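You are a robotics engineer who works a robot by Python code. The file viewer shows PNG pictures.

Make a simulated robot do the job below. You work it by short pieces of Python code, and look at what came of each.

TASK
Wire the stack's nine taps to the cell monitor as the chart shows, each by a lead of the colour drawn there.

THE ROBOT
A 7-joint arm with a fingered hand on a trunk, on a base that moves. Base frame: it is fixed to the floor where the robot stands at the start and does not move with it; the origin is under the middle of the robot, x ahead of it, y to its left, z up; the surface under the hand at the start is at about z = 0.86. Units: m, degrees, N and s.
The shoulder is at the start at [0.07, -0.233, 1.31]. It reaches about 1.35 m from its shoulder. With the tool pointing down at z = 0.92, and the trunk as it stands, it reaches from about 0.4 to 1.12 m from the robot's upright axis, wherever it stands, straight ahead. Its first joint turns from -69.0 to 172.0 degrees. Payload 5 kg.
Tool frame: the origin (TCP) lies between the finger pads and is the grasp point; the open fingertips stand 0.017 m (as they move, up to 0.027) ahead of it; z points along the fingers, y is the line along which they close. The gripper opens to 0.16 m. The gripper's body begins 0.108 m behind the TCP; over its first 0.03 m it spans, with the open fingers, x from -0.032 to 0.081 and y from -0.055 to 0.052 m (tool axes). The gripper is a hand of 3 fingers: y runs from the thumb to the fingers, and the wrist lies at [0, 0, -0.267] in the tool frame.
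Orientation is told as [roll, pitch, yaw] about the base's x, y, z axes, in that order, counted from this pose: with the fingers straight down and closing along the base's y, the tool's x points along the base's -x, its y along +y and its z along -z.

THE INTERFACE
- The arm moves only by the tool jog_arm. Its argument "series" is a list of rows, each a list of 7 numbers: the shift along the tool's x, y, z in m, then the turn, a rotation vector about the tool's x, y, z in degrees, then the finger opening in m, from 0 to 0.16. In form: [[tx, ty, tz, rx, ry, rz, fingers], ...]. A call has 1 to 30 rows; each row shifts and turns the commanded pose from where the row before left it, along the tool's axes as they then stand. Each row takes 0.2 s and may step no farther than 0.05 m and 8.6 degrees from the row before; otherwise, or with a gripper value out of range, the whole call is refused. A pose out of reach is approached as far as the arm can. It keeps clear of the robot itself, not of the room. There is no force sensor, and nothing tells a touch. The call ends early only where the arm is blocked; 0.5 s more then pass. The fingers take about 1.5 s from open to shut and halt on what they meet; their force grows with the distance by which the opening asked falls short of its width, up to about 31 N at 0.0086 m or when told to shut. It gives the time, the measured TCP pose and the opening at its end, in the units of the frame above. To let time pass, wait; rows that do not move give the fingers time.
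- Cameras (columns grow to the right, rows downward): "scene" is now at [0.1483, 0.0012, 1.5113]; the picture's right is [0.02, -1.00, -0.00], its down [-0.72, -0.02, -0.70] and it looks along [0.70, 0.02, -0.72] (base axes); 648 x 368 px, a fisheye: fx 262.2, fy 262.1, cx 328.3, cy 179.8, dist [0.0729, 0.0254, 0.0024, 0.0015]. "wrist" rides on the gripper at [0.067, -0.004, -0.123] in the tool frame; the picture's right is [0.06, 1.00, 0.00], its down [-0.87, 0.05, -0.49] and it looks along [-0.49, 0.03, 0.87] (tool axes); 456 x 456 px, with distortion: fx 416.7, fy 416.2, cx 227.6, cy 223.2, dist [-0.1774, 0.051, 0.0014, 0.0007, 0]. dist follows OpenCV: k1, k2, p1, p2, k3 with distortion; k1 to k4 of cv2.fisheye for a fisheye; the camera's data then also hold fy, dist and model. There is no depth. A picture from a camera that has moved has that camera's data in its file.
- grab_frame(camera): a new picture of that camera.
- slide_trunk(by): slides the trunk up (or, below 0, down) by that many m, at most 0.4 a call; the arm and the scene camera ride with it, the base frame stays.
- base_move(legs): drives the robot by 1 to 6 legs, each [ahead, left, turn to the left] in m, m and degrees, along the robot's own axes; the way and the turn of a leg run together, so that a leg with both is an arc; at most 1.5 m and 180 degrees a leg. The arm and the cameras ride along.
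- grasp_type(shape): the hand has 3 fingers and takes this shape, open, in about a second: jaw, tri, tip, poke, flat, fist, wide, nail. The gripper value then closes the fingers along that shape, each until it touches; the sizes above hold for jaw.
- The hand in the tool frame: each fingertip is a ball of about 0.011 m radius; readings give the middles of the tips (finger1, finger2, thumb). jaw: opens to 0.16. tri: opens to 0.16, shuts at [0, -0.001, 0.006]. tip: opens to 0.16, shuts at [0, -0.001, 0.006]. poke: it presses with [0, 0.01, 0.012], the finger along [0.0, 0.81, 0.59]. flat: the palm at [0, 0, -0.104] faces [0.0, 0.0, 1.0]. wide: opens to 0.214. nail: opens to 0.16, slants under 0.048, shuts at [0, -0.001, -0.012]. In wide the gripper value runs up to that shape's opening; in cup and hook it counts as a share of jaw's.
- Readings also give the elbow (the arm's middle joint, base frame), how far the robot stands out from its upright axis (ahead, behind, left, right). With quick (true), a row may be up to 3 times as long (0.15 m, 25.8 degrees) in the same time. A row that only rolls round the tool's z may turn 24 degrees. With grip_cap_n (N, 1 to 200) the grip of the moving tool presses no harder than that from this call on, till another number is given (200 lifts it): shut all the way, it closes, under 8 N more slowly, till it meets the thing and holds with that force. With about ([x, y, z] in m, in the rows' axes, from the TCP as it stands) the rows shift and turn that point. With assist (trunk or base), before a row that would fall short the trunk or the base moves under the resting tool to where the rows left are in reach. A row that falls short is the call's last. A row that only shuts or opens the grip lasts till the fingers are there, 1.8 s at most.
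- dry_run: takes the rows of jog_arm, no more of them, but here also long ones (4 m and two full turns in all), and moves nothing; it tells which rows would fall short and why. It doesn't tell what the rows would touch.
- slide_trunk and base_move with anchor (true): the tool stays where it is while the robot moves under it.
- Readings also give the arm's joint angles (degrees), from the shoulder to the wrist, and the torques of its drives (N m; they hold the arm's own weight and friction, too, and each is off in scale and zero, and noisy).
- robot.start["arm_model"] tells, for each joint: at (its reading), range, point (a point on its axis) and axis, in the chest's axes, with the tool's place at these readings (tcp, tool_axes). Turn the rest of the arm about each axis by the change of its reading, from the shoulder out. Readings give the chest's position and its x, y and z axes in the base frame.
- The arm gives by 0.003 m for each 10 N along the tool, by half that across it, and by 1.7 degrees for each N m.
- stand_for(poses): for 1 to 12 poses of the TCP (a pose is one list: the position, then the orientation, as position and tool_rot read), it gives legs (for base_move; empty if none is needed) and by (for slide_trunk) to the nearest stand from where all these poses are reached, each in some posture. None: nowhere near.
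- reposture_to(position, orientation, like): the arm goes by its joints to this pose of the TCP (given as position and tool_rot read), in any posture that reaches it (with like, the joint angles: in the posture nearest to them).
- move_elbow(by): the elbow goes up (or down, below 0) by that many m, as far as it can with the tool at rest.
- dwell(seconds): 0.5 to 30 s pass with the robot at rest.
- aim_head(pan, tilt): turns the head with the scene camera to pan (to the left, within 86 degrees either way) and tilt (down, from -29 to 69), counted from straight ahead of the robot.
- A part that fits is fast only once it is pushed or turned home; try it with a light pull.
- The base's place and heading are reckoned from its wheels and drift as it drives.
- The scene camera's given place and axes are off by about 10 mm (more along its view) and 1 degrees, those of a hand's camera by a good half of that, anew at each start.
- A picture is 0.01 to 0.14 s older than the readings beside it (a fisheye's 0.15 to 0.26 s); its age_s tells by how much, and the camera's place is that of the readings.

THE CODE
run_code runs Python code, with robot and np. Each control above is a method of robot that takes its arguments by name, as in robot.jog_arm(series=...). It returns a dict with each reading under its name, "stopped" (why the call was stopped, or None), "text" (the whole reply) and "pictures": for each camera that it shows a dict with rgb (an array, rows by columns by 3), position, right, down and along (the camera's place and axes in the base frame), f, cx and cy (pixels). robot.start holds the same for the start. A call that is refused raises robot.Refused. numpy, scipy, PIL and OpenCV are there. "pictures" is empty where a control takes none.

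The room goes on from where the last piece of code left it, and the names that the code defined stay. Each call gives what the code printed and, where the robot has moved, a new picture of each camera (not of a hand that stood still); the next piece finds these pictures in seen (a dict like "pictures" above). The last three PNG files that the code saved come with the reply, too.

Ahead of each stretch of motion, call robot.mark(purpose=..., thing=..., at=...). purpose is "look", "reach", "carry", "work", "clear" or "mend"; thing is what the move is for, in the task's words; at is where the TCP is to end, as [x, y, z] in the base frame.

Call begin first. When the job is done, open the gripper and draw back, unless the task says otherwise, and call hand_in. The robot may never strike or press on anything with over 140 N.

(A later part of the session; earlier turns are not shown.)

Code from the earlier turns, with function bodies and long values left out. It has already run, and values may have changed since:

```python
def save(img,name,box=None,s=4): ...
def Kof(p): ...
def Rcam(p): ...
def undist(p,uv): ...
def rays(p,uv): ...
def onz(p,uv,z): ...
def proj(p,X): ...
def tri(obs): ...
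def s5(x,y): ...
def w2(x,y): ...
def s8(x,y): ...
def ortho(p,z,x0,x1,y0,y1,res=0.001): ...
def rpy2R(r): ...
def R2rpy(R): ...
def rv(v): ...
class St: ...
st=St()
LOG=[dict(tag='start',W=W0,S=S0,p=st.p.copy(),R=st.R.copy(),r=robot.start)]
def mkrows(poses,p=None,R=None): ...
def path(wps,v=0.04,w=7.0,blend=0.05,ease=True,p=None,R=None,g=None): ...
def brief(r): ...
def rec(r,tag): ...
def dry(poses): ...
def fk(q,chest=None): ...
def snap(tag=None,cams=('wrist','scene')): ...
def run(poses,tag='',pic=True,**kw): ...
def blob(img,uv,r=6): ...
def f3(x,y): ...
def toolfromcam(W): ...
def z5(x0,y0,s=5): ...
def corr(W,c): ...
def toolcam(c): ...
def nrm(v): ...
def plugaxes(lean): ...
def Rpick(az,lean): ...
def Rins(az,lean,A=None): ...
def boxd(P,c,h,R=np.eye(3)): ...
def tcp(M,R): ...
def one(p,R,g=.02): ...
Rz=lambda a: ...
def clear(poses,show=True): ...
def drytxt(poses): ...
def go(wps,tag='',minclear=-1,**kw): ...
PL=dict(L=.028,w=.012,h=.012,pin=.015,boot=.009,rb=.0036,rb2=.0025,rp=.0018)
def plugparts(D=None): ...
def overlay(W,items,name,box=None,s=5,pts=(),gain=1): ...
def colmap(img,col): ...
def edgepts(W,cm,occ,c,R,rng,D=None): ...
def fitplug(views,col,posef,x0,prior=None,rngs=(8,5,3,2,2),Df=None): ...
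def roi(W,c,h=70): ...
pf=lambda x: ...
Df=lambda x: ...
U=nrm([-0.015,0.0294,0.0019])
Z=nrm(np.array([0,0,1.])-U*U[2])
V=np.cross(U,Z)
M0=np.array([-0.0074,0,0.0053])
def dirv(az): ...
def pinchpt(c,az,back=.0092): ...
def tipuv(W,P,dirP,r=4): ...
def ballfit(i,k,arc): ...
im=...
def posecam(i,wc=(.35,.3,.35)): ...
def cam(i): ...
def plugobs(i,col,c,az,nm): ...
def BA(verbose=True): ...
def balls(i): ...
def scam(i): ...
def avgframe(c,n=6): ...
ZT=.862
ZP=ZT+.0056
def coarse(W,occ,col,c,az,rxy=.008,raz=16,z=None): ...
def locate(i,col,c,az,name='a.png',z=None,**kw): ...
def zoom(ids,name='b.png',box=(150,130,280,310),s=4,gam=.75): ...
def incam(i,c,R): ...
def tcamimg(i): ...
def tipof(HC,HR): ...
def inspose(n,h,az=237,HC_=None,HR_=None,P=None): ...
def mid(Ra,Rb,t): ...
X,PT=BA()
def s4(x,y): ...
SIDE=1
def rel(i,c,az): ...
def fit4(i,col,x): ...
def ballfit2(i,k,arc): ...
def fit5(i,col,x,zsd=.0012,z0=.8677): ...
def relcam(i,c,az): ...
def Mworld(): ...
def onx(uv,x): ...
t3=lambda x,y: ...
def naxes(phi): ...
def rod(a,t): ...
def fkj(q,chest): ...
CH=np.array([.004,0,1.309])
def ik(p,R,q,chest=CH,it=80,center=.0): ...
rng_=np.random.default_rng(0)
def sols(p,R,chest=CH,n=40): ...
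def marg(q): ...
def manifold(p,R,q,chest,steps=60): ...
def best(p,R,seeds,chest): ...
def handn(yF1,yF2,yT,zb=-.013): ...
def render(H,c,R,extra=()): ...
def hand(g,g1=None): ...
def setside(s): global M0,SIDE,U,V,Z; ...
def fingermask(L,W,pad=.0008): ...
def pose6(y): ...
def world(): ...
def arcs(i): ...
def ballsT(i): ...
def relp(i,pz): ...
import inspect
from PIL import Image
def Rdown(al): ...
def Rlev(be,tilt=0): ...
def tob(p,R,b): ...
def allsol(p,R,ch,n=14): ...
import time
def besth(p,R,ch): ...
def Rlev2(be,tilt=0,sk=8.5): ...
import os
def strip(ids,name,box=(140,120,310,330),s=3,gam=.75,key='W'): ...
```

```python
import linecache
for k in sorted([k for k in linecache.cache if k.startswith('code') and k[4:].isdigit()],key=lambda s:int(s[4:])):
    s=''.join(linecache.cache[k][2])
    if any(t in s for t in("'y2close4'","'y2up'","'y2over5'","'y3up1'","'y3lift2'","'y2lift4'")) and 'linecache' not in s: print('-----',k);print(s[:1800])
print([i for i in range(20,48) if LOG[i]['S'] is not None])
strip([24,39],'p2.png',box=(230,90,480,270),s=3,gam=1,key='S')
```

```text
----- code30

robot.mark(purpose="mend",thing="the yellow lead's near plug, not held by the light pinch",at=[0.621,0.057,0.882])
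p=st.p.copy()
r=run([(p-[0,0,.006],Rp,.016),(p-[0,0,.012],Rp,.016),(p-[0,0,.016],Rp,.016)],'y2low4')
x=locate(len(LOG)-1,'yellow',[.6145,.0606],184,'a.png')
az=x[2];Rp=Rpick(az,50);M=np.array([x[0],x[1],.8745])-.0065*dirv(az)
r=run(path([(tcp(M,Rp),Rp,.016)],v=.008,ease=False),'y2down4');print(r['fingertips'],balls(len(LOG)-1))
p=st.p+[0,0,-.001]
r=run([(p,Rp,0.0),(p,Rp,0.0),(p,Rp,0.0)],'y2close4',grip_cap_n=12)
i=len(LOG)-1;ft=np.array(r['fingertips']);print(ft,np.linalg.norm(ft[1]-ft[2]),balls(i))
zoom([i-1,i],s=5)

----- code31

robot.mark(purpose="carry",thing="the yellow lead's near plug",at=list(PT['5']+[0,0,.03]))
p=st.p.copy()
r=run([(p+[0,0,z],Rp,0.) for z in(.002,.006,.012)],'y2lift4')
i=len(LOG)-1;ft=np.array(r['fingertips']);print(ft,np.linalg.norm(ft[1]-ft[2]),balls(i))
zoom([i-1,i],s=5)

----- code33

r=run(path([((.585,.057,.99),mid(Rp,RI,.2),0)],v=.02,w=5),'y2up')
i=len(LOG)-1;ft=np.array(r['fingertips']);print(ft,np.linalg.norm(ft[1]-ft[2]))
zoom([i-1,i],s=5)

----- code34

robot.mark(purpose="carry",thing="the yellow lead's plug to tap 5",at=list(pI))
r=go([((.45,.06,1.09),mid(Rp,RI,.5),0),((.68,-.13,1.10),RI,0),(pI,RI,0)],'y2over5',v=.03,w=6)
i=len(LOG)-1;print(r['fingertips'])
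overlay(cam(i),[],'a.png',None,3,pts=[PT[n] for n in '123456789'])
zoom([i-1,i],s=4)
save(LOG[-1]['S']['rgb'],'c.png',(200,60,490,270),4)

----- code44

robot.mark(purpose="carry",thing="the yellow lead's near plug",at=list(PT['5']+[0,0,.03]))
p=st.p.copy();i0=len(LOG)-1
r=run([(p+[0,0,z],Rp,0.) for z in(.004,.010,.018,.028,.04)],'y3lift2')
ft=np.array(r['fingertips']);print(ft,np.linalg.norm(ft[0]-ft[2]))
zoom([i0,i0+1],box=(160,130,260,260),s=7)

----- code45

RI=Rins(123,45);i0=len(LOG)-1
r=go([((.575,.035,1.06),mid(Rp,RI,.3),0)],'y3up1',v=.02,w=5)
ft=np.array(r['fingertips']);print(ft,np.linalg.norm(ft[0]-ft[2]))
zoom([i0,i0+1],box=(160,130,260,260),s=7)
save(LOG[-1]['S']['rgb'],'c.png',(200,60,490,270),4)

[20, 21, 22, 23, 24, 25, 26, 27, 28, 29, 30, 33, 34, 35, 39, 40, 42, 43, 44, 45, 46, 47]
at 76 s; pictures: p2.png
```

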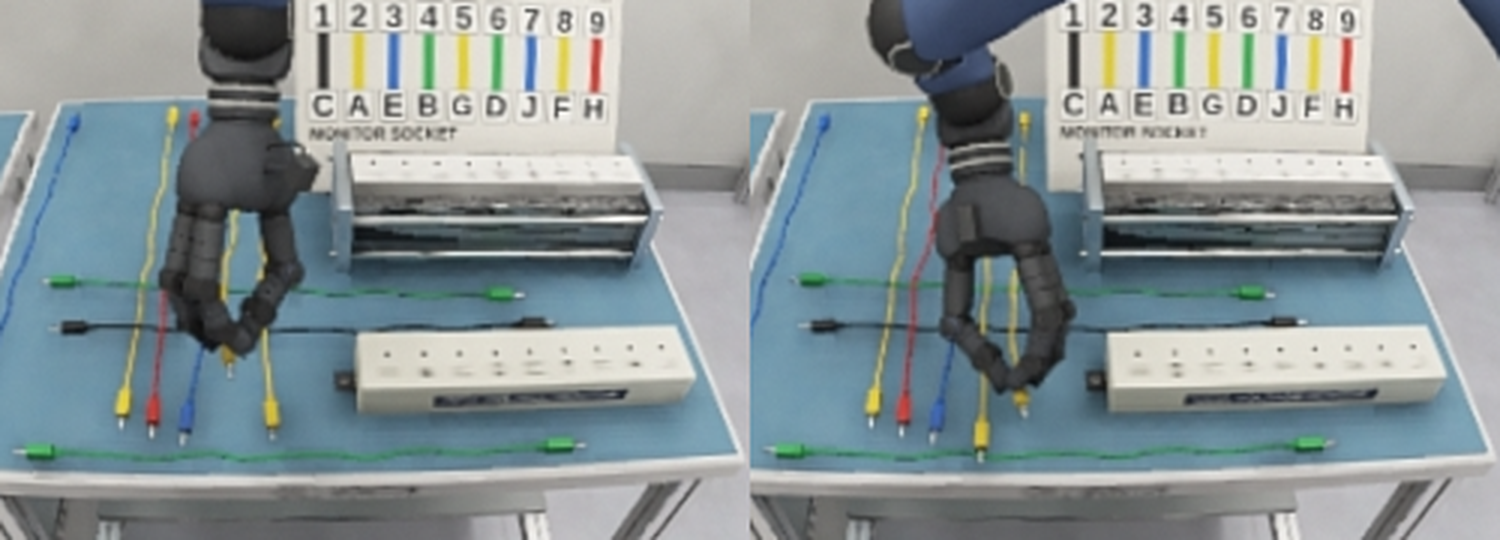

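```python
def handt(yF1,yF2,yT,zb=.0058):
    S=[]
    def chain(pts,rad,name):
        for (a,b),r in zip(zip(pts[:-1],pts[1:]),rad):
            for t in np.linspace(0,1,8): S.append((*(np.array(a)*(1-t)+np.array(b)*t),r,name))
    for x,y,nm in((.015,yF1,1),(-.015,yF2,2)):
        chain([(x,y,zb),(x,y+.0205,zb-.019),(x,y*.6+.035,zb-.056),(x,.04,-.105)],[.0106,.012,.013],nm)
    chain([(0,yT,zb-.0015),(0,yT-.015,zb-.0235),(0,yT*.6-.033,zb-.0615),(0,-.04,-.105)],[.0117,.012,.013],3)
    chain([(0,-.022,-.14),(0,.022,-.14)],[.036],4);chain([(0,0,-.17),(0,0,-.30)],[.045],5);chain([(.067,0,-.123),(.06,0,-.135)],[.016],6)
    return np.array(S)
def setside(s):
    global U,V,Z,M0,SIDE
    SIDE=s;U=nrm([s*0.46,0.888,0.04]);Z=nrm(np.array([0,0,1.])-U*U[2]);V=np.cross(U,Z)*(-s);M0=np.array([s*0.0078,.0003,0.0053])
setside(1);print(U,V,plugaxes(120))
for L in(110,120,130):
  for name,H in(('shut',handt(.0140,.006,-.0140)),('open',handt(.019,.019,-.020))):
    row=[]
    for az in range(0,181,15):
        R=Rins(az,L);p=tcp([0,0,.018],R);P=H[:,:3]@R.T+p;d=[]
        for sy in(1,-1):
            c=np.array([0,sy*.0359,0])
            d.append(min((boxd(P,c+[0,0,.013],np.array([.0055,.0055,.013]),Rz(50))-H[:,3]).min(),(boxd(P,c+[0,0,.036],np.array([.003,.003,.01]),np.eye(3))-H[:,3]).min()))
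        row.append('%d:%.0f/%.0f'%(az,d[0]*1e3,d[1]*1e3))
    print(L,name,' '.join(row),'floor %.0f'%((P[:,2]-H[:,3]).min()*1e3))
L=120
K2={'g1':([.48,.03,.77],Rins(0,L)),'g1b':([.47,.33,.77],Rins(0,L)),'out':([.41,.03,.84],Rins(0,L)),'g2J':([.50,-.33,.63],Rins(0,L)),'g2A':([.49,-.05,.63],Rins(0,L)),
 'hi':([.48,-.1,1.25],Rins(40,L)),'sJ':(PT['J']+[0,0,.03],Rins(55,L)),'sA':(PT['A']+[0,0,.03],Rins(55,L)),'t9':(PT['9']+[0,0,.03],Rins(130,L)),'t1':(PT['1']+[0,0,.03],Rins(130,L)),
 'pk':([.58,.33,.87],Rdown(180)),'pk2':([.755,.275,.87],Rdown(-90))}
SEEDH=[np.array(s,float) for s in([100,10,-120,97,-61,10,60],[104,13,-121,97,-61,10,-30],[80,30,-90,110,-30,10,60],[100,0,-124,67,-62,23,-21],[60,30,-80,110,-20,-20,60])]
def bestq(p,R,ch):
    for s in SEEDH:
        q,e,pts=ik(p,R,s,ch,40)
        if e<1e-3:
            o=manifold(p,R,q,ch,20);q,el=max(o,key=lambda a:marg(a[0]));return marg(q),q,el
    return -1,None,None
for b,dz in(((0,0,0),0),((-.08,0,0),0),((-.08,0,0),.15),((-.12,0,0),.1)):
    print(b,dz)
    for k,(p,R) in K2.items():
        m,q,el=bestq(*tob(p,R,b),CH+[0,0,dz]);print('  ',k,round(m),None if q is None else np.round(q).astype(int),None if q is None else np.round(el,2))
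```

```text
[0.4596 0.8872 0.04  ] [-0.8879  0.46    0.    ] [[ 0.428   0.4596 -0.7782]
 [-0.2607  0.8872  0.3806]
 [ 0.8653  0.04    0.4996]]
110 shut 0:-13/-4 15:-8/-10 30:0/-13 45:-3/-4 60:-6/5 75:-5/13 90:-4/20 105:-5/17 120:-1/13 135:4/9 150:4/3 165:1/-6 180:-4/-13 floor 7
110 open 0:-12/-6 15:-9/-12 30:-1/-11 45:-8/-3 60:-12/5 75:-9/14 90:-5/22 105:1/21 120:8/16 135:10/11 150:4/5 165:-1/-3 180:-6/-12 floor 6
120 shut 0:-12/-3 15:-5/-9 30:4/-14 45:0/-7 60:-0/2 75:1/10 90:-1/18 105:-3/17 120:-0/13 135:5/6 150:4/-2 165:1/-10 180:-3/-12 floor 7
120 open 0:-14/-6 15:-6/-12 30:-2/-12 45:-7/-6 60:-7/3 75:-4/12 90:-2/20 105:3/21 120:10/16 135:10/10 150:4/1 165:-1/-7 180:-6/-14 floor 5
130 shut 0:-9/-3 15:-1/-8 30:6/-14 45:5/-8 60:6/-1 75:6/8 90:2/16 105:1/17 120:2/10 135:6/2 150:4/-7 165:1/-14 180:-3/-9 floor 7
130 open 0:-11/-6 15:-3/-11 30:-1/-13 45:-2/-8 60:-2/1 75:-1/10 90:0/19 105:5/20 120:11/14 135:10/5 150:4/-4 165:-1/-12 180:-6/-11 floor 5
(0, 0, 0) 0
   g1 -1 None None
   g1b -1 None None
   out -1 None None
   g2J 16 [-19  53 -20 128 -29 -56  17] [-0.01 -0.67  0.97]
   g2A 14 [  75   14 -132  125  -70  -66  142] [ 0.59 -0.34  1.14]
   hi -1 None None
   sJ 23 [ 64  78 -68 121 -61   3  13] [ 0.21 -0.78  1.26]
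   sA 14 [ 70  51 -73 130 -69 -17  43] [ 0.43 -0.65  1.19]
   t9 7 [ 110   29 -140   61  -75   63  -80] [ 0.55 -0.48  1.46]
   t1 21 [ 107   21 -123   73  -63   53  -48] [ 0.59 -0.4   1.45]
   pk 10 [  98  -13 -108   91  -70    7  104] [ 0.6  -0.07  1.37]
   pk2 14 [  98   -9 -113   74  -68   14   -5] [ 0.61 -0.11  1.37]
(-0.08, 0, 0) 0
   g1 14 [  95    2 -130  128  -70  -45  153] [ 0.63 -0.23  1.34]
   g1b 1 [  89  -22 -117   99  -78  -32  152] [0.58 0.01 1.29]
   out -1 None None
   g2J 23 [ -9  47 -18 121 -43 -56  21] [ 0.04 -0.64  0.92]
   g2A 25 [  71   26 -120  119  -58  -63  113] [ 0.55 -0.45  1.12]
   hi 3 [112  50 -72 141 -80  13  85] [ 0.42 -0.64  1.46]
   sJ 32 [  99   72 -109  112  -51    9   14] [ 0.28 -0.75  1.33]
   sA 24 [ 84  49 -90 120 -58 -11  38] [ 0.46 -0.63  1.27]
   t9 -1 None None
   t1 15 [ 104   10 -132   51  -68   66  -61] [ 0.61 -0.3   1.43]
   pk 10 [  95  -12 -106   80  -74    8   93] [ 0.61 -0.08  1.35]
   pk2 10 [  95  -13 -114   58  -71   18  -17] [ 0.61 -0.08  1.35]
(-0.08, 0, 0) 0.15
   g1 19 [  76    9 -128  115  -64  -58  133] [ 0.61 -0.3   1.31]
   g1b 6 [  67  -16 -115   86  -78  -50  135] [ 0.55 -0.04  1.24]
   out 7 [  86   -4 -136  126  -76  -53  165] [ 0.62 -0.16  1.39]
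   g2J 38 [-12  39 -23 106 -18 -48  -5] [ 0.01 -0.58  1.02]
   g2A 39 [  3  27 -56 105  17 -65 -18] [ 0.12 -0.46  0.95]
   hi -1 None None
   sJ 38 [ 73  69 -95 106 -45   2   5] [ 0.29 -0.74  1.39]
   sA 31 [ 65  48 -84 113 -53 -19  24] [ 0.44 -0.62  1.29]
   t9 -1 None None
   t1 18 [  93    9 -129   44  -66   59  -64] [ 0.63 -0.29  1.47]
   pk 10 [  81  -13 -108   72  -72   -3   86] [ 0.6  -0.07  1.37]
   pk2 9 [  79  -14 -105   45  -74    2  -29] [ 0.59 -0.06  1.35]
(-0.12, 0, 0) 0.1
   g1 20 [  82   11 -126  116  -64  -53  132] [ 0.62 -0.31  1.31]
   g1b 6 [  75  -17 -117   89  -75  -42  136] [ 0.58 -0.04  1.26]
   out 12 [  92   -1 -132  128  -72  -49  159] [ 0.63 -0.2   1.41]
   g2J 36 [ -8  39 -20 108 -28 -52   2] [ 0.04 -0.58  0.97]
   g2A 37 [  54   32 -108  107  -32  -63   73] [ 0.46 -0.5   1.11]
   hi 4 [ 98  50 -74 140 -80  -1  79] [ 0.45 -0.64  1.48]
   sJ 39 [  86   67 -105  103  -45    7    8] [ 0.32 -0.73  1.38]
   sA 33 [ 77  47 -94 111 -50 -13  29] [ 0.47 -0.62  1.32]
   t9 -1 None None
   t1 4 [  95    2 -143   35  -61   75  -62] [ 0.63 -0.23  1.43]
   pk 10 [  85  -13 -107   69  -74    1   83] [ 0.6  -0.07  1.35]
   pk2 6 [  81  -17 -102   36  -78    3  -36] [ 0.59 -0.03  1.32]
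at 76 s; pictures: none, as the robot has not moved
```

```python
L=122
K2={'out':([.41,.08,.84],Rdown(180)@rv([0,0,0])),'g1':([.48,.05,.77],Rins(0,L)),'g1b':([.47,.25,.77],Rins(0,L)),'g2J':([.50,-.3,.63],Rins(0,L)),'g2A':([.49,-.02,.63],Rins(0,L)),'g2m':([.49,-.15,.63],Rins(-35,L)),'g2n':([.49,-.15,.63],Rins(45,L)),
 'hi':([.48,-.1,1.22],Rins(0,L)),'sJ':(PT['J']+[0,0,.03],Rins(65,L)),'sA':(PT['A']+[0,0,.03],Rins(65,L)),'sJ2':(PT['J']+[0,0,.03],Rins(310,L)),'sA2':(PT['A']+[0,0,.03],Rins(310,L)),'t9':(PT['9']+[0,0,.03],Rins(310,L)),'t1':(PT['1']+[0,0,.03],Rins(310,L)),
 'pk':([.58,.33,.87],Rdown(180)),'pk2':([.755,.275,.87],Rdown(90))}
SEEDH=[np.array(s,float) for s in([80,15,-120,110,-61,-50,120],[100,10,-120,97,-61,10,60],[104,13,-121,97,-61,10,-30],[60,30,-80,110,-20,-20,60])]
def bestq(p,R,ch):
    for s in SEEDH:
        q,e,pts=ik(p,R,s,ch,30)
        if e<1e-3:
            o=manifold(p,R,q,ch,10);q,el=max(o,key=lambda a:marg(a[0]));return marg(q),q,el
    return -1,None,None
print(list(K2))
t0=time.time();res=[]
while time.time()-t0<45:
    b=(rng_.uniform(-.25,-.05),rng_.uniform(-.2,.2),rng_.uniform(-10,45));dz=rng_.uniform(-.1,.2);m=[]
    for k,(p,R) in K2.items():
        m.append(bestq(*tob(p,R,b),CH+[0,0,dz])[0])
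        if sum(x<0 for x in m)>=3: break
    res.append((round(np.sum(np.minimum(m,15))-30*(16-len(m))),np.round(b,2),round(dz,2),np.round(m).astype(int)))
print(len(res))
for r_ in sorted(res,key=lambda a:-a[0])[:12]: print(*r_)
```

```text
['out', 'g1', 'g1b', 'g2J', 'g2A', 'g2m', 'g2n', 'hi', 'sJ', 'sA', 'sJ2', 'sA2', 't9', 't1', 'pk', 'pk2']
62
232 [-0.22  0.19  7.4 ] 0.2 [25 35 42 59 51 53 60  7 39 44 29 16 28 21 24 24]
227 [-0.23  0.08  3.24] -0.01 [24 23 21 35 34 19 38 12 31 37 14 13 17 13 18 10]
220 [-0.15  0.14 -6.01] 0.15 [23 31 22 49 44 47 51  4 37 42 22 12 25 17 15  9]
217 [-0.22  0.04 12.8 ] -0.02 [23 18 17 29 30 16 32  8 28 37 10  7 14 13 23 17]
217 [-0.22  0.14 30.02] 0.14 [21 22 21 46 37 40 47 -1 47 39 24  8 22 14 23 17]
216 [-0.19  0.05  2.3 ] 0.06 [23 22 17 37 37 20 40  7 35 40 14  8 19 14 16  8]
216 [-0.14  0.11  0.88] 0.13 [22 27 18 43 39 42 45 -1 37 40 19  7 22 16 20 17]
215 [-0.12  0.12 -3.63] 0.2 [24 33 35 51 47 48 53 -1 39 43 23  8 25 17 16 13]
215 [-0.23  0.02  7.3 ] 0.03 [24 23 20 37 38 19 40 11 33 39 13  8 17 13 16  4]
215 [-0.17  0.16 28.51] 0.15 [17 20 18 45 35 37 45 -1 46 35 27  7 22 13 23 15]
213 [-0.2   0.19 38.7 ] 0.15 [16 19 23 50 36 38 49 -1 39 38 38  6 25 13 23 17]
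213 [-0.13  0.11 11.52] 0.18 [22 26 18 45 41 43 46 -1 43 37 21  4 22 16 24 17]
at 76 s; pictures: none, as the robot has not moved
```

```python
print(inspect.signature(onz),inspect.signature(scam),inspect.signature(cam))
S=scam(47)
for uv in[(180,332),(183,318),(165,335),(130,340),(272,322),(402,320)]: print(uv,onz(S,np.array([uv],float),0.0))
W=cam(47)
for uv in[(380,78),(325,38),(455,10),(378,195),(450,115),(90,70),(300,90),(240,178)]: print('w',uv,onz(W,np.array([uv],float),0.0))
im=np.concatenate([np.concatenate([LOG[k]['W']['rgb'] for k in ks],1) for ks in([26,27,39],[40,42,43])],0)
Image.fromarray(im).save('p1.png')
```

```text
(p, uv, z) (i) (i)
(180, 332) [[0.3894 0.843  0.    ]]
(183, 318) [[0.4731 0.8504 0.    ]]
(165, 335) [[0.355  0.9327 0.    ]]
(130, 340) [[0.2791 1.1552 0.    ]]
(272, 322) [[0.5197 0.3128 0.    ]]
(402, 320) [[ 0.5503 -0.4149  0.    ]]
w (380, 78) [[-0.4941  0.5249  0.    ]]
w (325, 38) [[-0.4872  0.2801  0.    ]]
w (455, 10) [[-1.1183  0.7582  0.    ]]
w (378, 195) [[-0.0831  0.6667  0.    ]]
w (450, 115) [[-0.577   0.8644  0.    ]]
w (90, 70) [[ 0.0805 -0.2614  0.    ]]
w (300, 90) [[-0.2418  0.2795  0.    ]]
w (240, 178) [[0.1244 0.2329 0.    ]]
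at 76 s; pictures: p1.png
```

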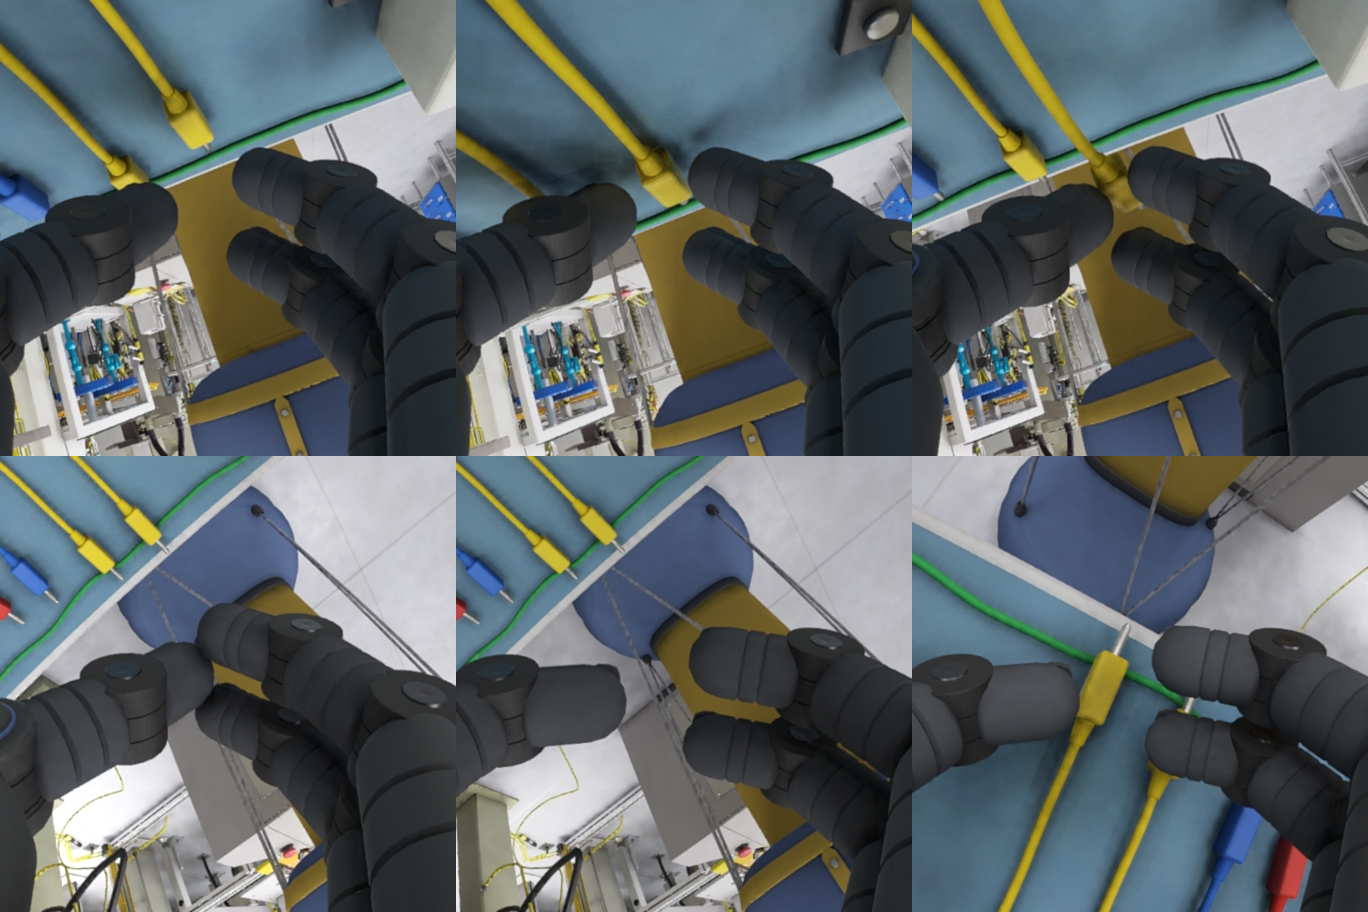

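```python
def sync(r,tag):
    st.p=np.array(r['position']);st.R=rpy2R(r['tool_rot']);rec(r,tag);brief(r)
_hand_nail=hand
robot.mark(purpose="mend",thing="the yellow lead's near plug, which the slanted pinch did not lift",at=[0.553,0.025,0.95])
r=go([(st.p+[0,0,.03],None,None),((.553,.025,.95),Rdown(184),None)],'upright',v=.03,w=8,pic=False)
r=robot.base_move(legs=[[-0.13,0.11,0]],anchor=True);print(r['stopped'],r['robot x, y, heading']);sync(r,'base')
r=robot.slide_trunk(by=0.17,anchor=True);print(r['stopped'],r['chest position']);sync(r,'trunk')
r=robot.grasp_type(shape='tip');sync(r,'tip');st.g=.16
def hand(g):
    y=g/2+.011;return handt(y,max(y,.006),-y-.001)
snap()
print(r['text'])
```

```text
rows 9 clear: {'mon': (np.float64(36.2), 0, 3)}
t 78.9 pos [0.5527, 0.0263, 0.9517] rot [0.0, -0.3, 4.0] open 0.0 stop None q [109.7, 16.7, -112.3, 125.3, -66.1, 5.7, 102.0]
  idx 48 err mm [-0.3  1.3  1.7] deg [ 0.0209 -0.2993  0.    ]
None [-0.1311, 0.1032, -0.0]
t 83.0 pos [0.5509, 0.0228, 0.9506] rot [0.2, -0.2, 4.1] open 0.0 stop None q [111.2, 26.9, -118.3, 114.1, -65.8, 9.4, 80.4]
None [-0.1241, 0.1004, 1.4779]
t 86.3 pos [0.5508, 0.023, 0.9503] rot [0.2, -0.2, 4.1] open 0.0 stop None q [98.7, 24.1, -124.0, 108.3, -58.7, -2.1, 77.2]
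t 87.4 pos [0.5508, 0.023, 0.9508] rot [0.2, -0.3, 4.1] open 0.1513 stop None q [98.7, 24.1, -124.0, 108.3, -58.7, -2.1, 77.2]
time: 87.4
position: [0.5508, 0.023, 0.9508]
tool_rot: [0.2, -0.3, 4.1]
opening: 0.1513
shape: tip
fingertips: [[0.0158, 0.0831, 0.0092], [-0.0146, 0.0863, 0.008], [-0.001, -0.0892, 0.0058]]
joint angles: [98.7, 24.1, -124.0, 108.3, -58.7, -2.1, 77.2]
joint torques: [53.99, 3.58, 9.14, -1.68, 0.78, -0.17, 0.1]
elbow: [0.4613, -0.3268, 1.5368]
trunk travel left (down, up): [-0.869, 0.071]
robot x, y, heading: [-0.131, 0.1031, -0.0]
stands out: [0.744, 0.28, 0.28, 0.531]
chest position: [-0.124, 0.1004, 1.4779]
chest axes: [[1.0, 0.0, -0.0049], [0.0, 1.0, 0.003], [0.0049, -0.003, 1.0]]
head pan, tilt: [1.4, 45.5]
at 87 s; pictures: scene, wrist
```

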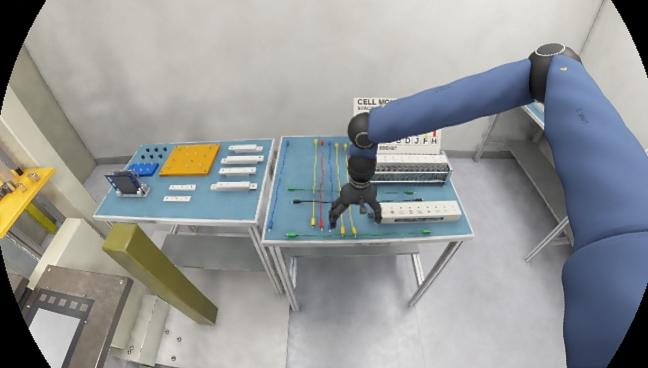

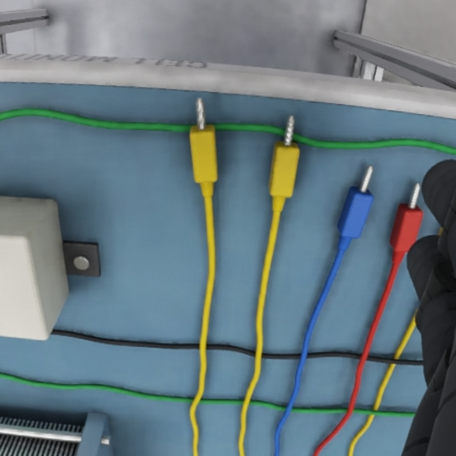

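```python
i=len(LOG)-1;W=cam(i);occ=fingermask(LOG[i],None,.0015)
fits=[]
for col,uv in(('yellow',(204,155)),('yellow',(284,170)),('blue',(356,212)),('red',(406,228))):
    c=onz(W,np.array([uv],float),ZP+.002)[0]
    x=locate(i,col,c,184,None)
    y,n,e=fitplug([(W,occ)],col,pose6,[x[0],x[1],ZP,x[2],0,0],rngs=(3,2,2));print('  6d',y,n,e);fits.append(pose6(y))
overlay(W,fits,'p1.png',(170,80,440,270),5)
print('edge',onz(W,np.array([[60,82],[200,89],[330,103],[440,117]],float),ZT))
print('outer edge',onz(W,np.array([[60,56],[200,63],[330,76],[440,89]],float),ZT))
print('green',onz(W,np.array([[120,124],[180,128],[240,127],[330,145],[400,143]],float),ZT+.002))
print('lug screw',onz(W,np.array([[81.5,263]],float),ZT+.009))
```

```text
plug [  0.5568   0.0203 191.6807] n [70] rms 1.02 score 1.0 free z [  0.5526   0.0205   0.8811 190.9526]
  6d [  0.5522   0.0205   0.882  190.1468  13.8587  -0.3341] [66] 0.1548870218822259
plug [  0.5608   0.0625 182.2843] n [69] rms 0.62 score 1.0 free z [  0.5597   0.0618   0.8707 182.4511]
  6d [  0.56     0.062    0.8698 181.999   -2.4972   0.4711] [71] 0.5975615490250124
plug [  0.5808   0.1072 177.4483] n [62] rms 0.78 score 0.96 free z [  0.5786   0.1051   0.8724 177.7601]
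  6d [  0.5803   0.1068   0.8684 174.8811  -6.4527   3.437 ] [67] 0.654635388850248
plug [  0.5869   0.141  185.9144] n [37] rms 0.8 score 0.62 free z [  0.5887   0.1431   0.864  185.3523]
  6d [  0.5499   0.107    0.9128 174.5813  36.7006 -17.5841] [23] 0.2625746275690685
edge [[ 0.5298 -0.0548  0.862 ]
 [ 0.5262  0.015   0.862 ]
 [ 0.5241  0.0802  0.862 ]
 [ 0.5214  0.141   0.862 ]]
outer edge [[ 0.517  -0.0546  0.862 ]
 [ 0.5137  0.0136  0.862 ]
 [ 0.5109  0.0771  0.862 ]
 [ 0.5072  0.1359  0.862 ]]
green [[ 0.5479 -0.0234  0.864 ]
 [ 0.5466  0.0071  0.864 ]
 [ 0.5423  0.0371  0.864 ]
 [ 0.5454  0.0848  0.864 ]
 [ 0.5385  0.1223  0.864 ]]
lug screw [[ 0.632  -0.0441  0.871 ]]
at 87 s; pictures: p1.png
```

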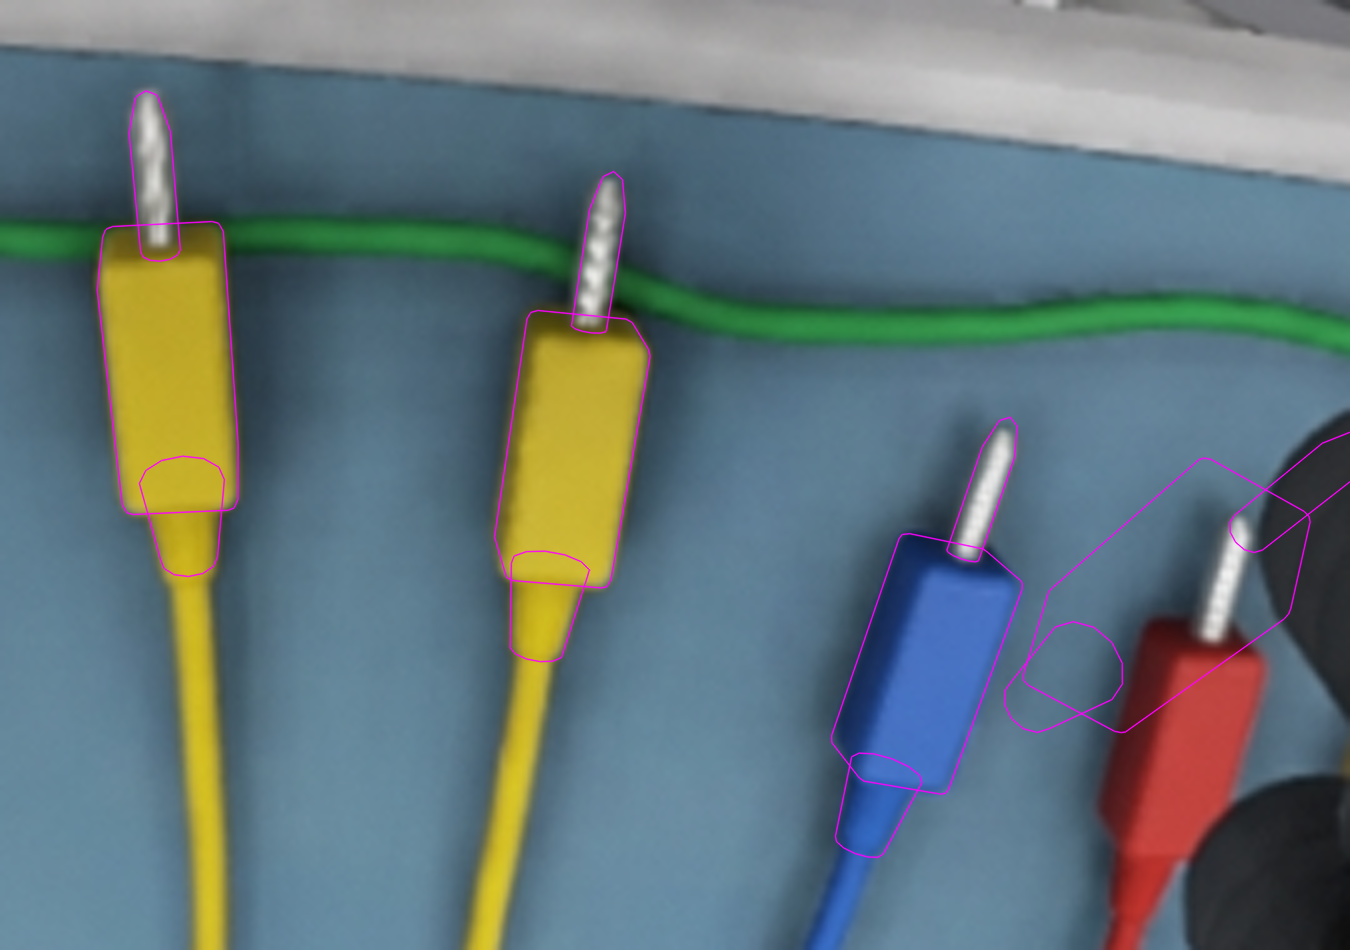

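```python
a=avgframe('wrist',8)
im=(255*(a[80:400,150:400]/255)**1.0).astype(np.uint8)
Image.fromarray(im).resize((1000,1280),Image.LANCZOS).save('p1.png')
o=[overlay(cam(k),fits[:2],None,(110,140,330,400),3) for k in(43,46,47)]
Image.fromarray(np.concatenate(o,1)).save('p2.png')
```

```text
at 87 s; pictures: p1.png, p2.png
```

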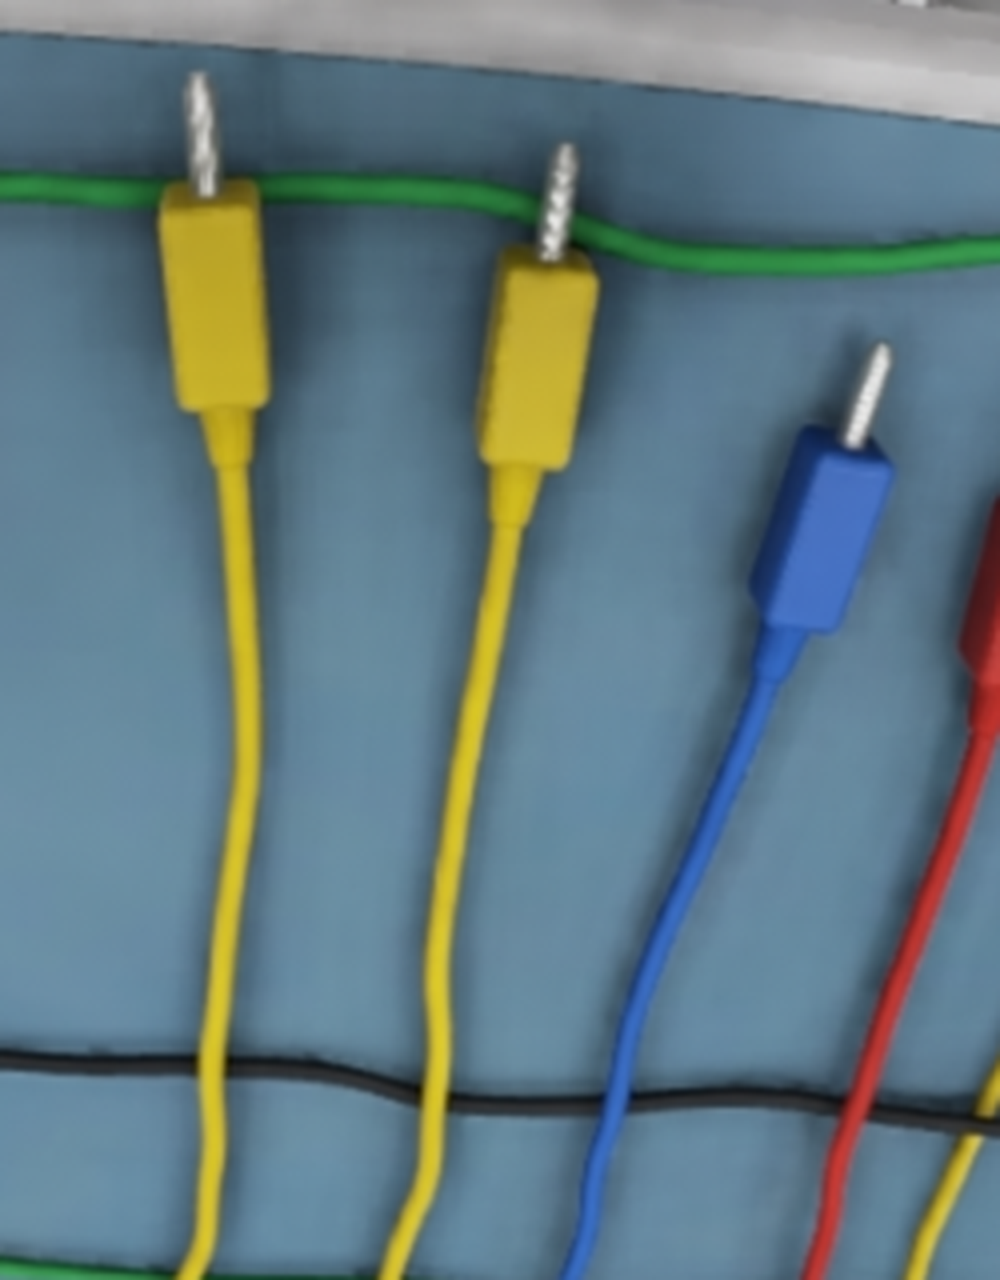

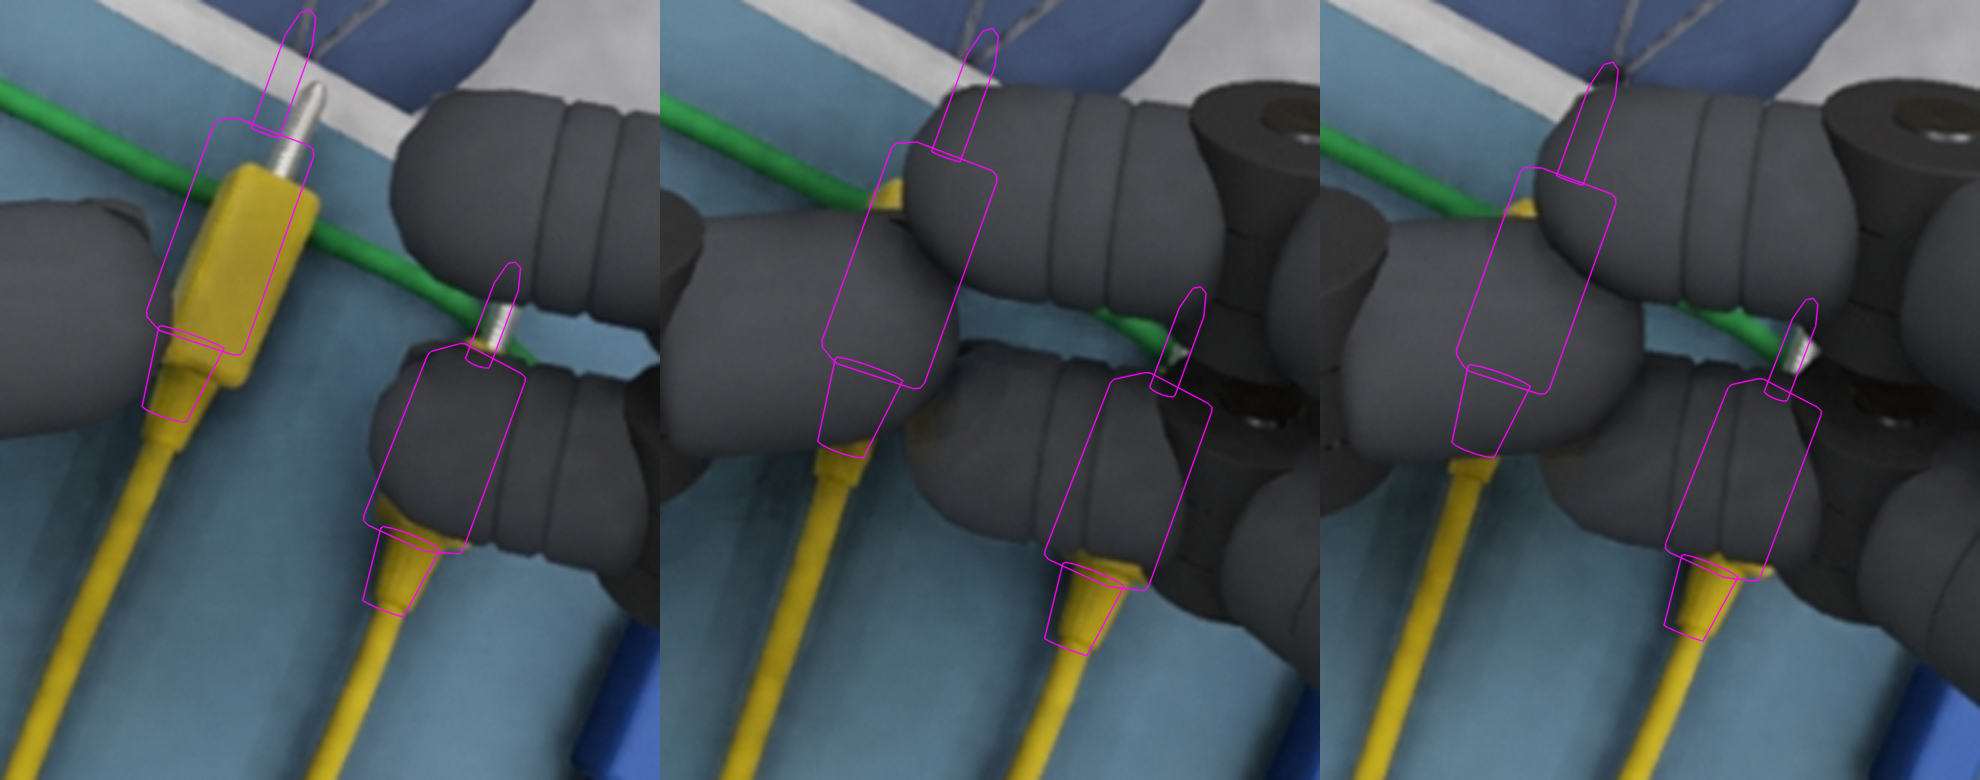

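```python
i=len(LOG)-1
V2=[(cam(k),fingermask(LOG[k],None,.0015)) for k in(i,46,47)]
y,n,e=fitplug(V2,'yellow',pose6,[.555,.0205,.873,191,7,0],rngs=(5,3,2,2));print(y,n,e)
o=[overlay(W_,[pose6(y)],None,roi(W_,y[:3],70),4) for W_,_ in V2]
Image.fromarray(np.concatenate(o,1)).save('p2.png')
print(tri([(cam(i),(208,196.5)),(cam(47),(110+(1468-1320)/3,140+480/3))]))
```

```text
[  0.5516   0.0205   0.8836 189.9083  16.1959   0.3528] [66, 2, 0] 0.20030790019050349
(array([0.5778, 0.0256, 0.8754]), [array([0.8, 0.4]), array([-0.9, -0.8])])
at 87 s; pictures: p2.png
```

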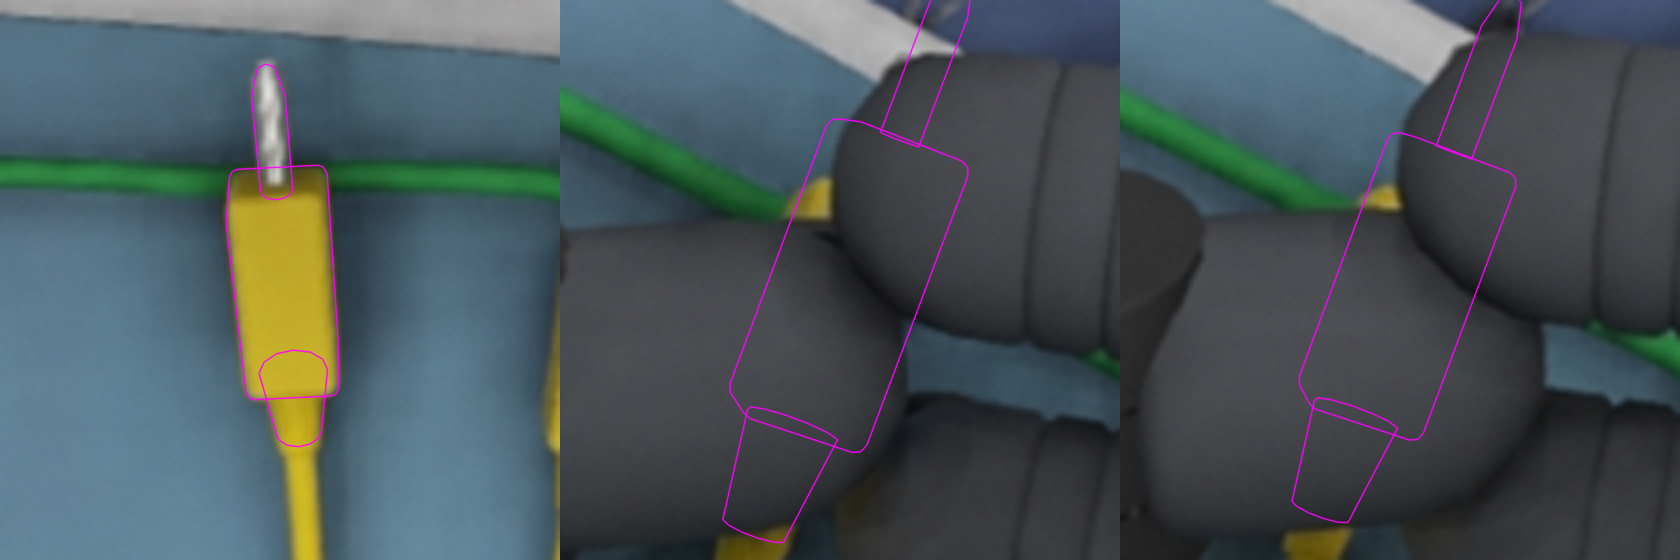

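```python
iA=len(LOG)-1
robot.mark(purpose="reach",thing="the first yellow lead's near plug",at=[0.555,0.0205,0.886])
R=Rdown(190.5);p0=st.p.copy();p1=np.array([.555,.0205,.915])
ps=[(p0+(p1-p0)*u,mid(st.R,R,u),g) for u,g in((.05,.12),(.15,.085),(.3,.055),(.5,.03),(.7,.021),(.9,.021),(1,.021))]
clear(ps);r=run(ps,'A3pre',grip_cap_n=5);print(r['fingertips'])
i=len(LOG)-1
V2=[(cam(k),fingermask(LOG[k],None,.0015)) for k in(iA,i)]
Df=lambda y:dict(PL,L=PL['L']+y[6],w=PL['w']+y[6],h=PL['h']+y[6],rb=PL['rb']+y[6]/2,rb2=PL['rb2']+y[6]/2)
y,n,e=fitplug(V2,'yellow',pose6,[.555,.0205,.875,191,7,0,0],rngs=(8,5,3,2,2),Df=Df);print(y,n,e)
o=[overlay(W_,[pose6(y)],None,roi(W_,y[:3],70),4) for W_,_ in V2]
Image.fromarray(np.concatenate(o,1)).save('p2.png')
```

```text
rows 7 clear: {'table': (np.float64(36.6), 6, 1)}
t 89.4 pos [0.5553, 0.0203, 0.9144] rot [-0.2, -0.1, 10.8] open 0.0515 stop None q [96.3, 23.3, -125.5, 105.8, -56.9, -3.4, 69.2]
  idx 52 err mm [ 0.3 -0.2 -0.6] deg [-0.1781 -0.1352  0.2998]
[[0.0147, 0.0303, 0.0066], [-0.0149, 0.0289, 0.0061], [0.0002, -0.0442, 0.0047]]
[  0.5599   0.0205   0.8602 190.1007  14.6141   1.1134   0.0016] [69, 78] 0.4677409452438208
at 90 s; pictures: scene, wrist, p2.png
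```

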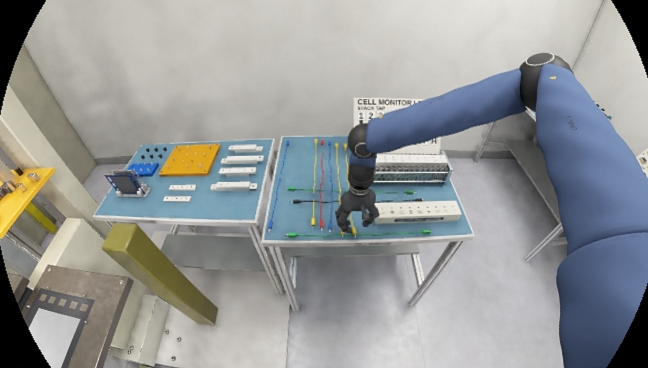

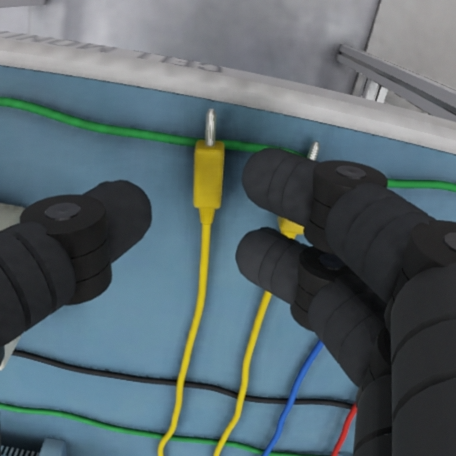

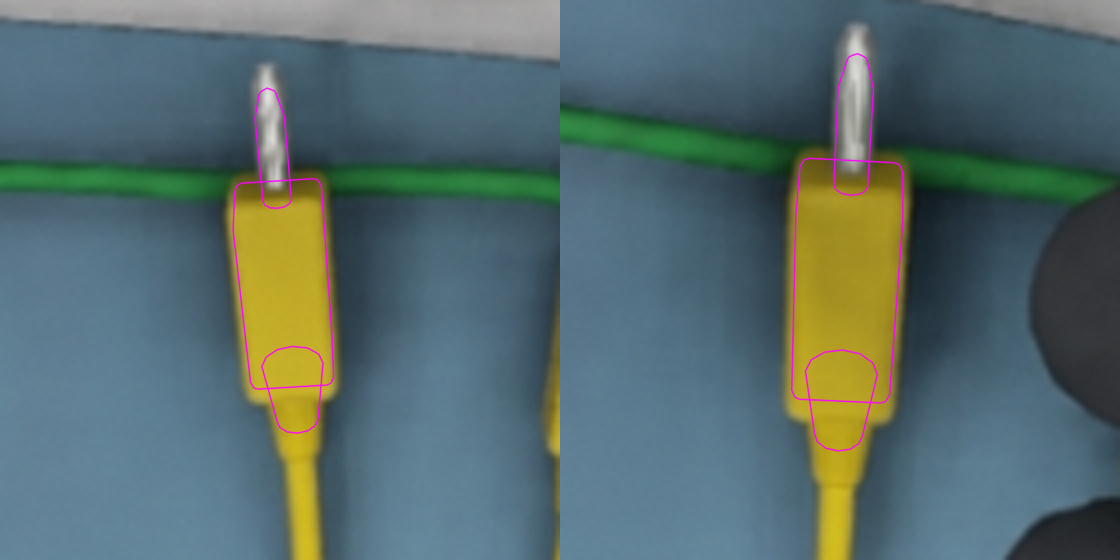

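```python
snap();i=len(LOG)-1
for k in(iA,i):
    y,n,e=fitplug([(cam(k),fingermask(LOG[k],None,.0015))],'yellow',pose6,[.553,.0205,.879,191,10,0],rngs=(5,3,2,2));print(k,y,n,e)
y3,n,e=fitplug([(cam(43),fingermask(LOG[43],None,.0015))],'yellow',pose6,[.553,.025,.872,184,5,0],rngs=(5,3,2,2));print(43,y3,n,e)
o=[overlay(cam(i),[pose6(y)],None,roi(cam(i),y[:3],90),5),overlay(cam(43),[pose6(y3)],None,roi(cam(43),y3[:3],90),5)]
Image.fromarray(np.concatenate(o,1)).save('p2.png')
print(robot.dwell.__doc__ if 0 else '')
```

```text
51 [  0.5519   0.0205   0.8828 190.0286  15.2277   0.0841] [63] 0.15625012790053897
52 [  0.5521   0.0194   0.8801 190.1357  14.0837   0.4436] [76] 0.18057863318186965
43 [  0.5543   0.0248   0.8741 183.8212   4.0829   1.7814] [78] 0.3683275341340181
at 90 s; pictures: p2.png
```

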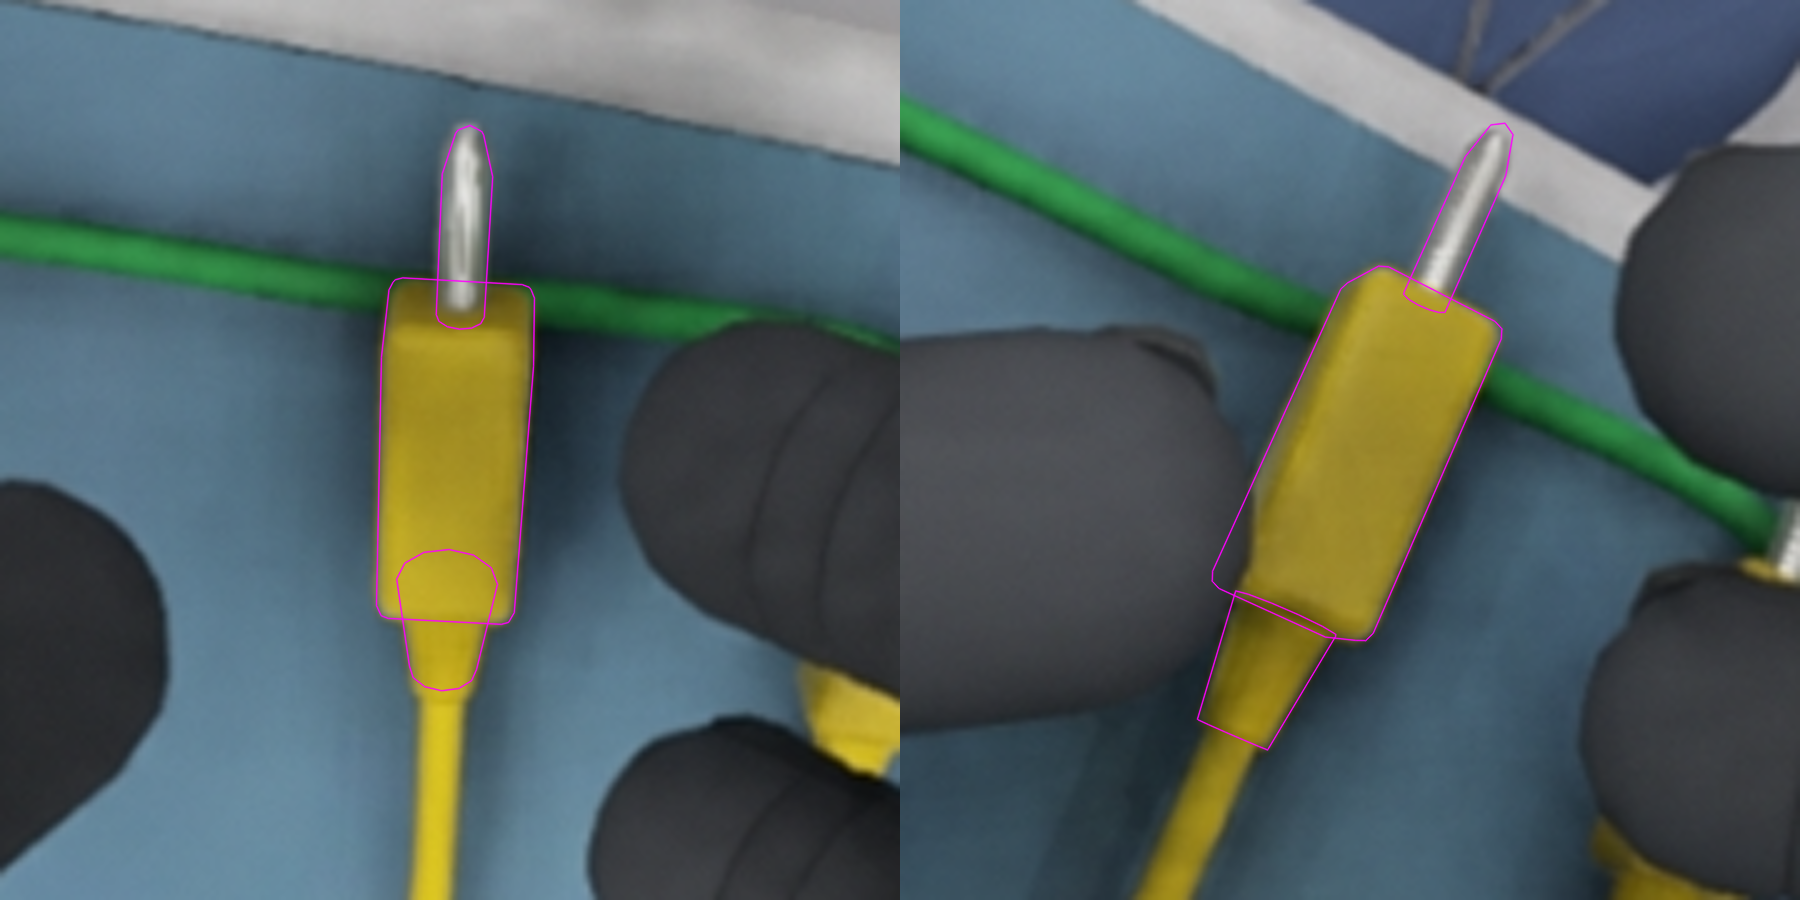

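```python
c=np.array([.5528,.0195,.8795]);R=Rdown(190.2)@rv([0,0,0])
a=np.array([np.cos(np.radians(190.2))*np.cos(np.radians(11)),np.sin(np.radians(190.2))*np.cos(np.radians(11)),np.sin(np.radians(11))])
yv=Rdown(190.2)[:,1];R=np.array([a,yv,np.cross(a,yv)]).T;print(R2rpy(R))
p=c-R@[0,0,.0053]
r=go([(p,R,.021)],'A3down',v=.012,w=4);print(r['fingertips'],r['opening'])
r=run([(p,R,0.0)]*3,'A3close',grip_cap_n=8);print(r['fingertips'],r['opening'])
i=len(LOG)-1;strip([i-1,i],'p1.png',box=(120,110,330,330),s=4)
```

```text
[ 0.  11.  10.2]
rows 4 clear: {'mon': (np.float64(33.2), 3, 3), 'table': (np.float64(3.5), 3, 2)}
t 91.8 pos [0.556, 0.0193, 0.8852] rot [0.0, 10.9, 10.2] open 0.0199 stop None q [92.7, 19.6, -126.2, 95.6, -59.4, 8.9, 64.4]
  idx 53 err mm [ 2.2047 -0.3791  0.4974] deg [ 0.0177 -0.0984  0.    ]
[[0.0143, 0.0202, 0.0062], [-0.0155, 0.0208, 0.0064], [-0.0001, -0.0227, 0.0046]] 0.0199
t 93.3 pos [0.5559, 0.0184, 0.8857] rot [0.1, 10.9, 10.2] open 0.0037 stop None q [92.8, 19.7, -126.2, 95.7, -59.3, 8.9, 64.4]
  idx 54 err mm [ 2.1047 -1.2791  0.9974] deg [ 0.1143 -0.081  -0.019 ]
[[0.0149, 0.0101, 0.0056], [-0.0153, 0.011, 0.0051], [0.0003, -0.0089, 0.0027]] 0.0037
at 93 s; pictures: scene, wrist, p1.png
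```

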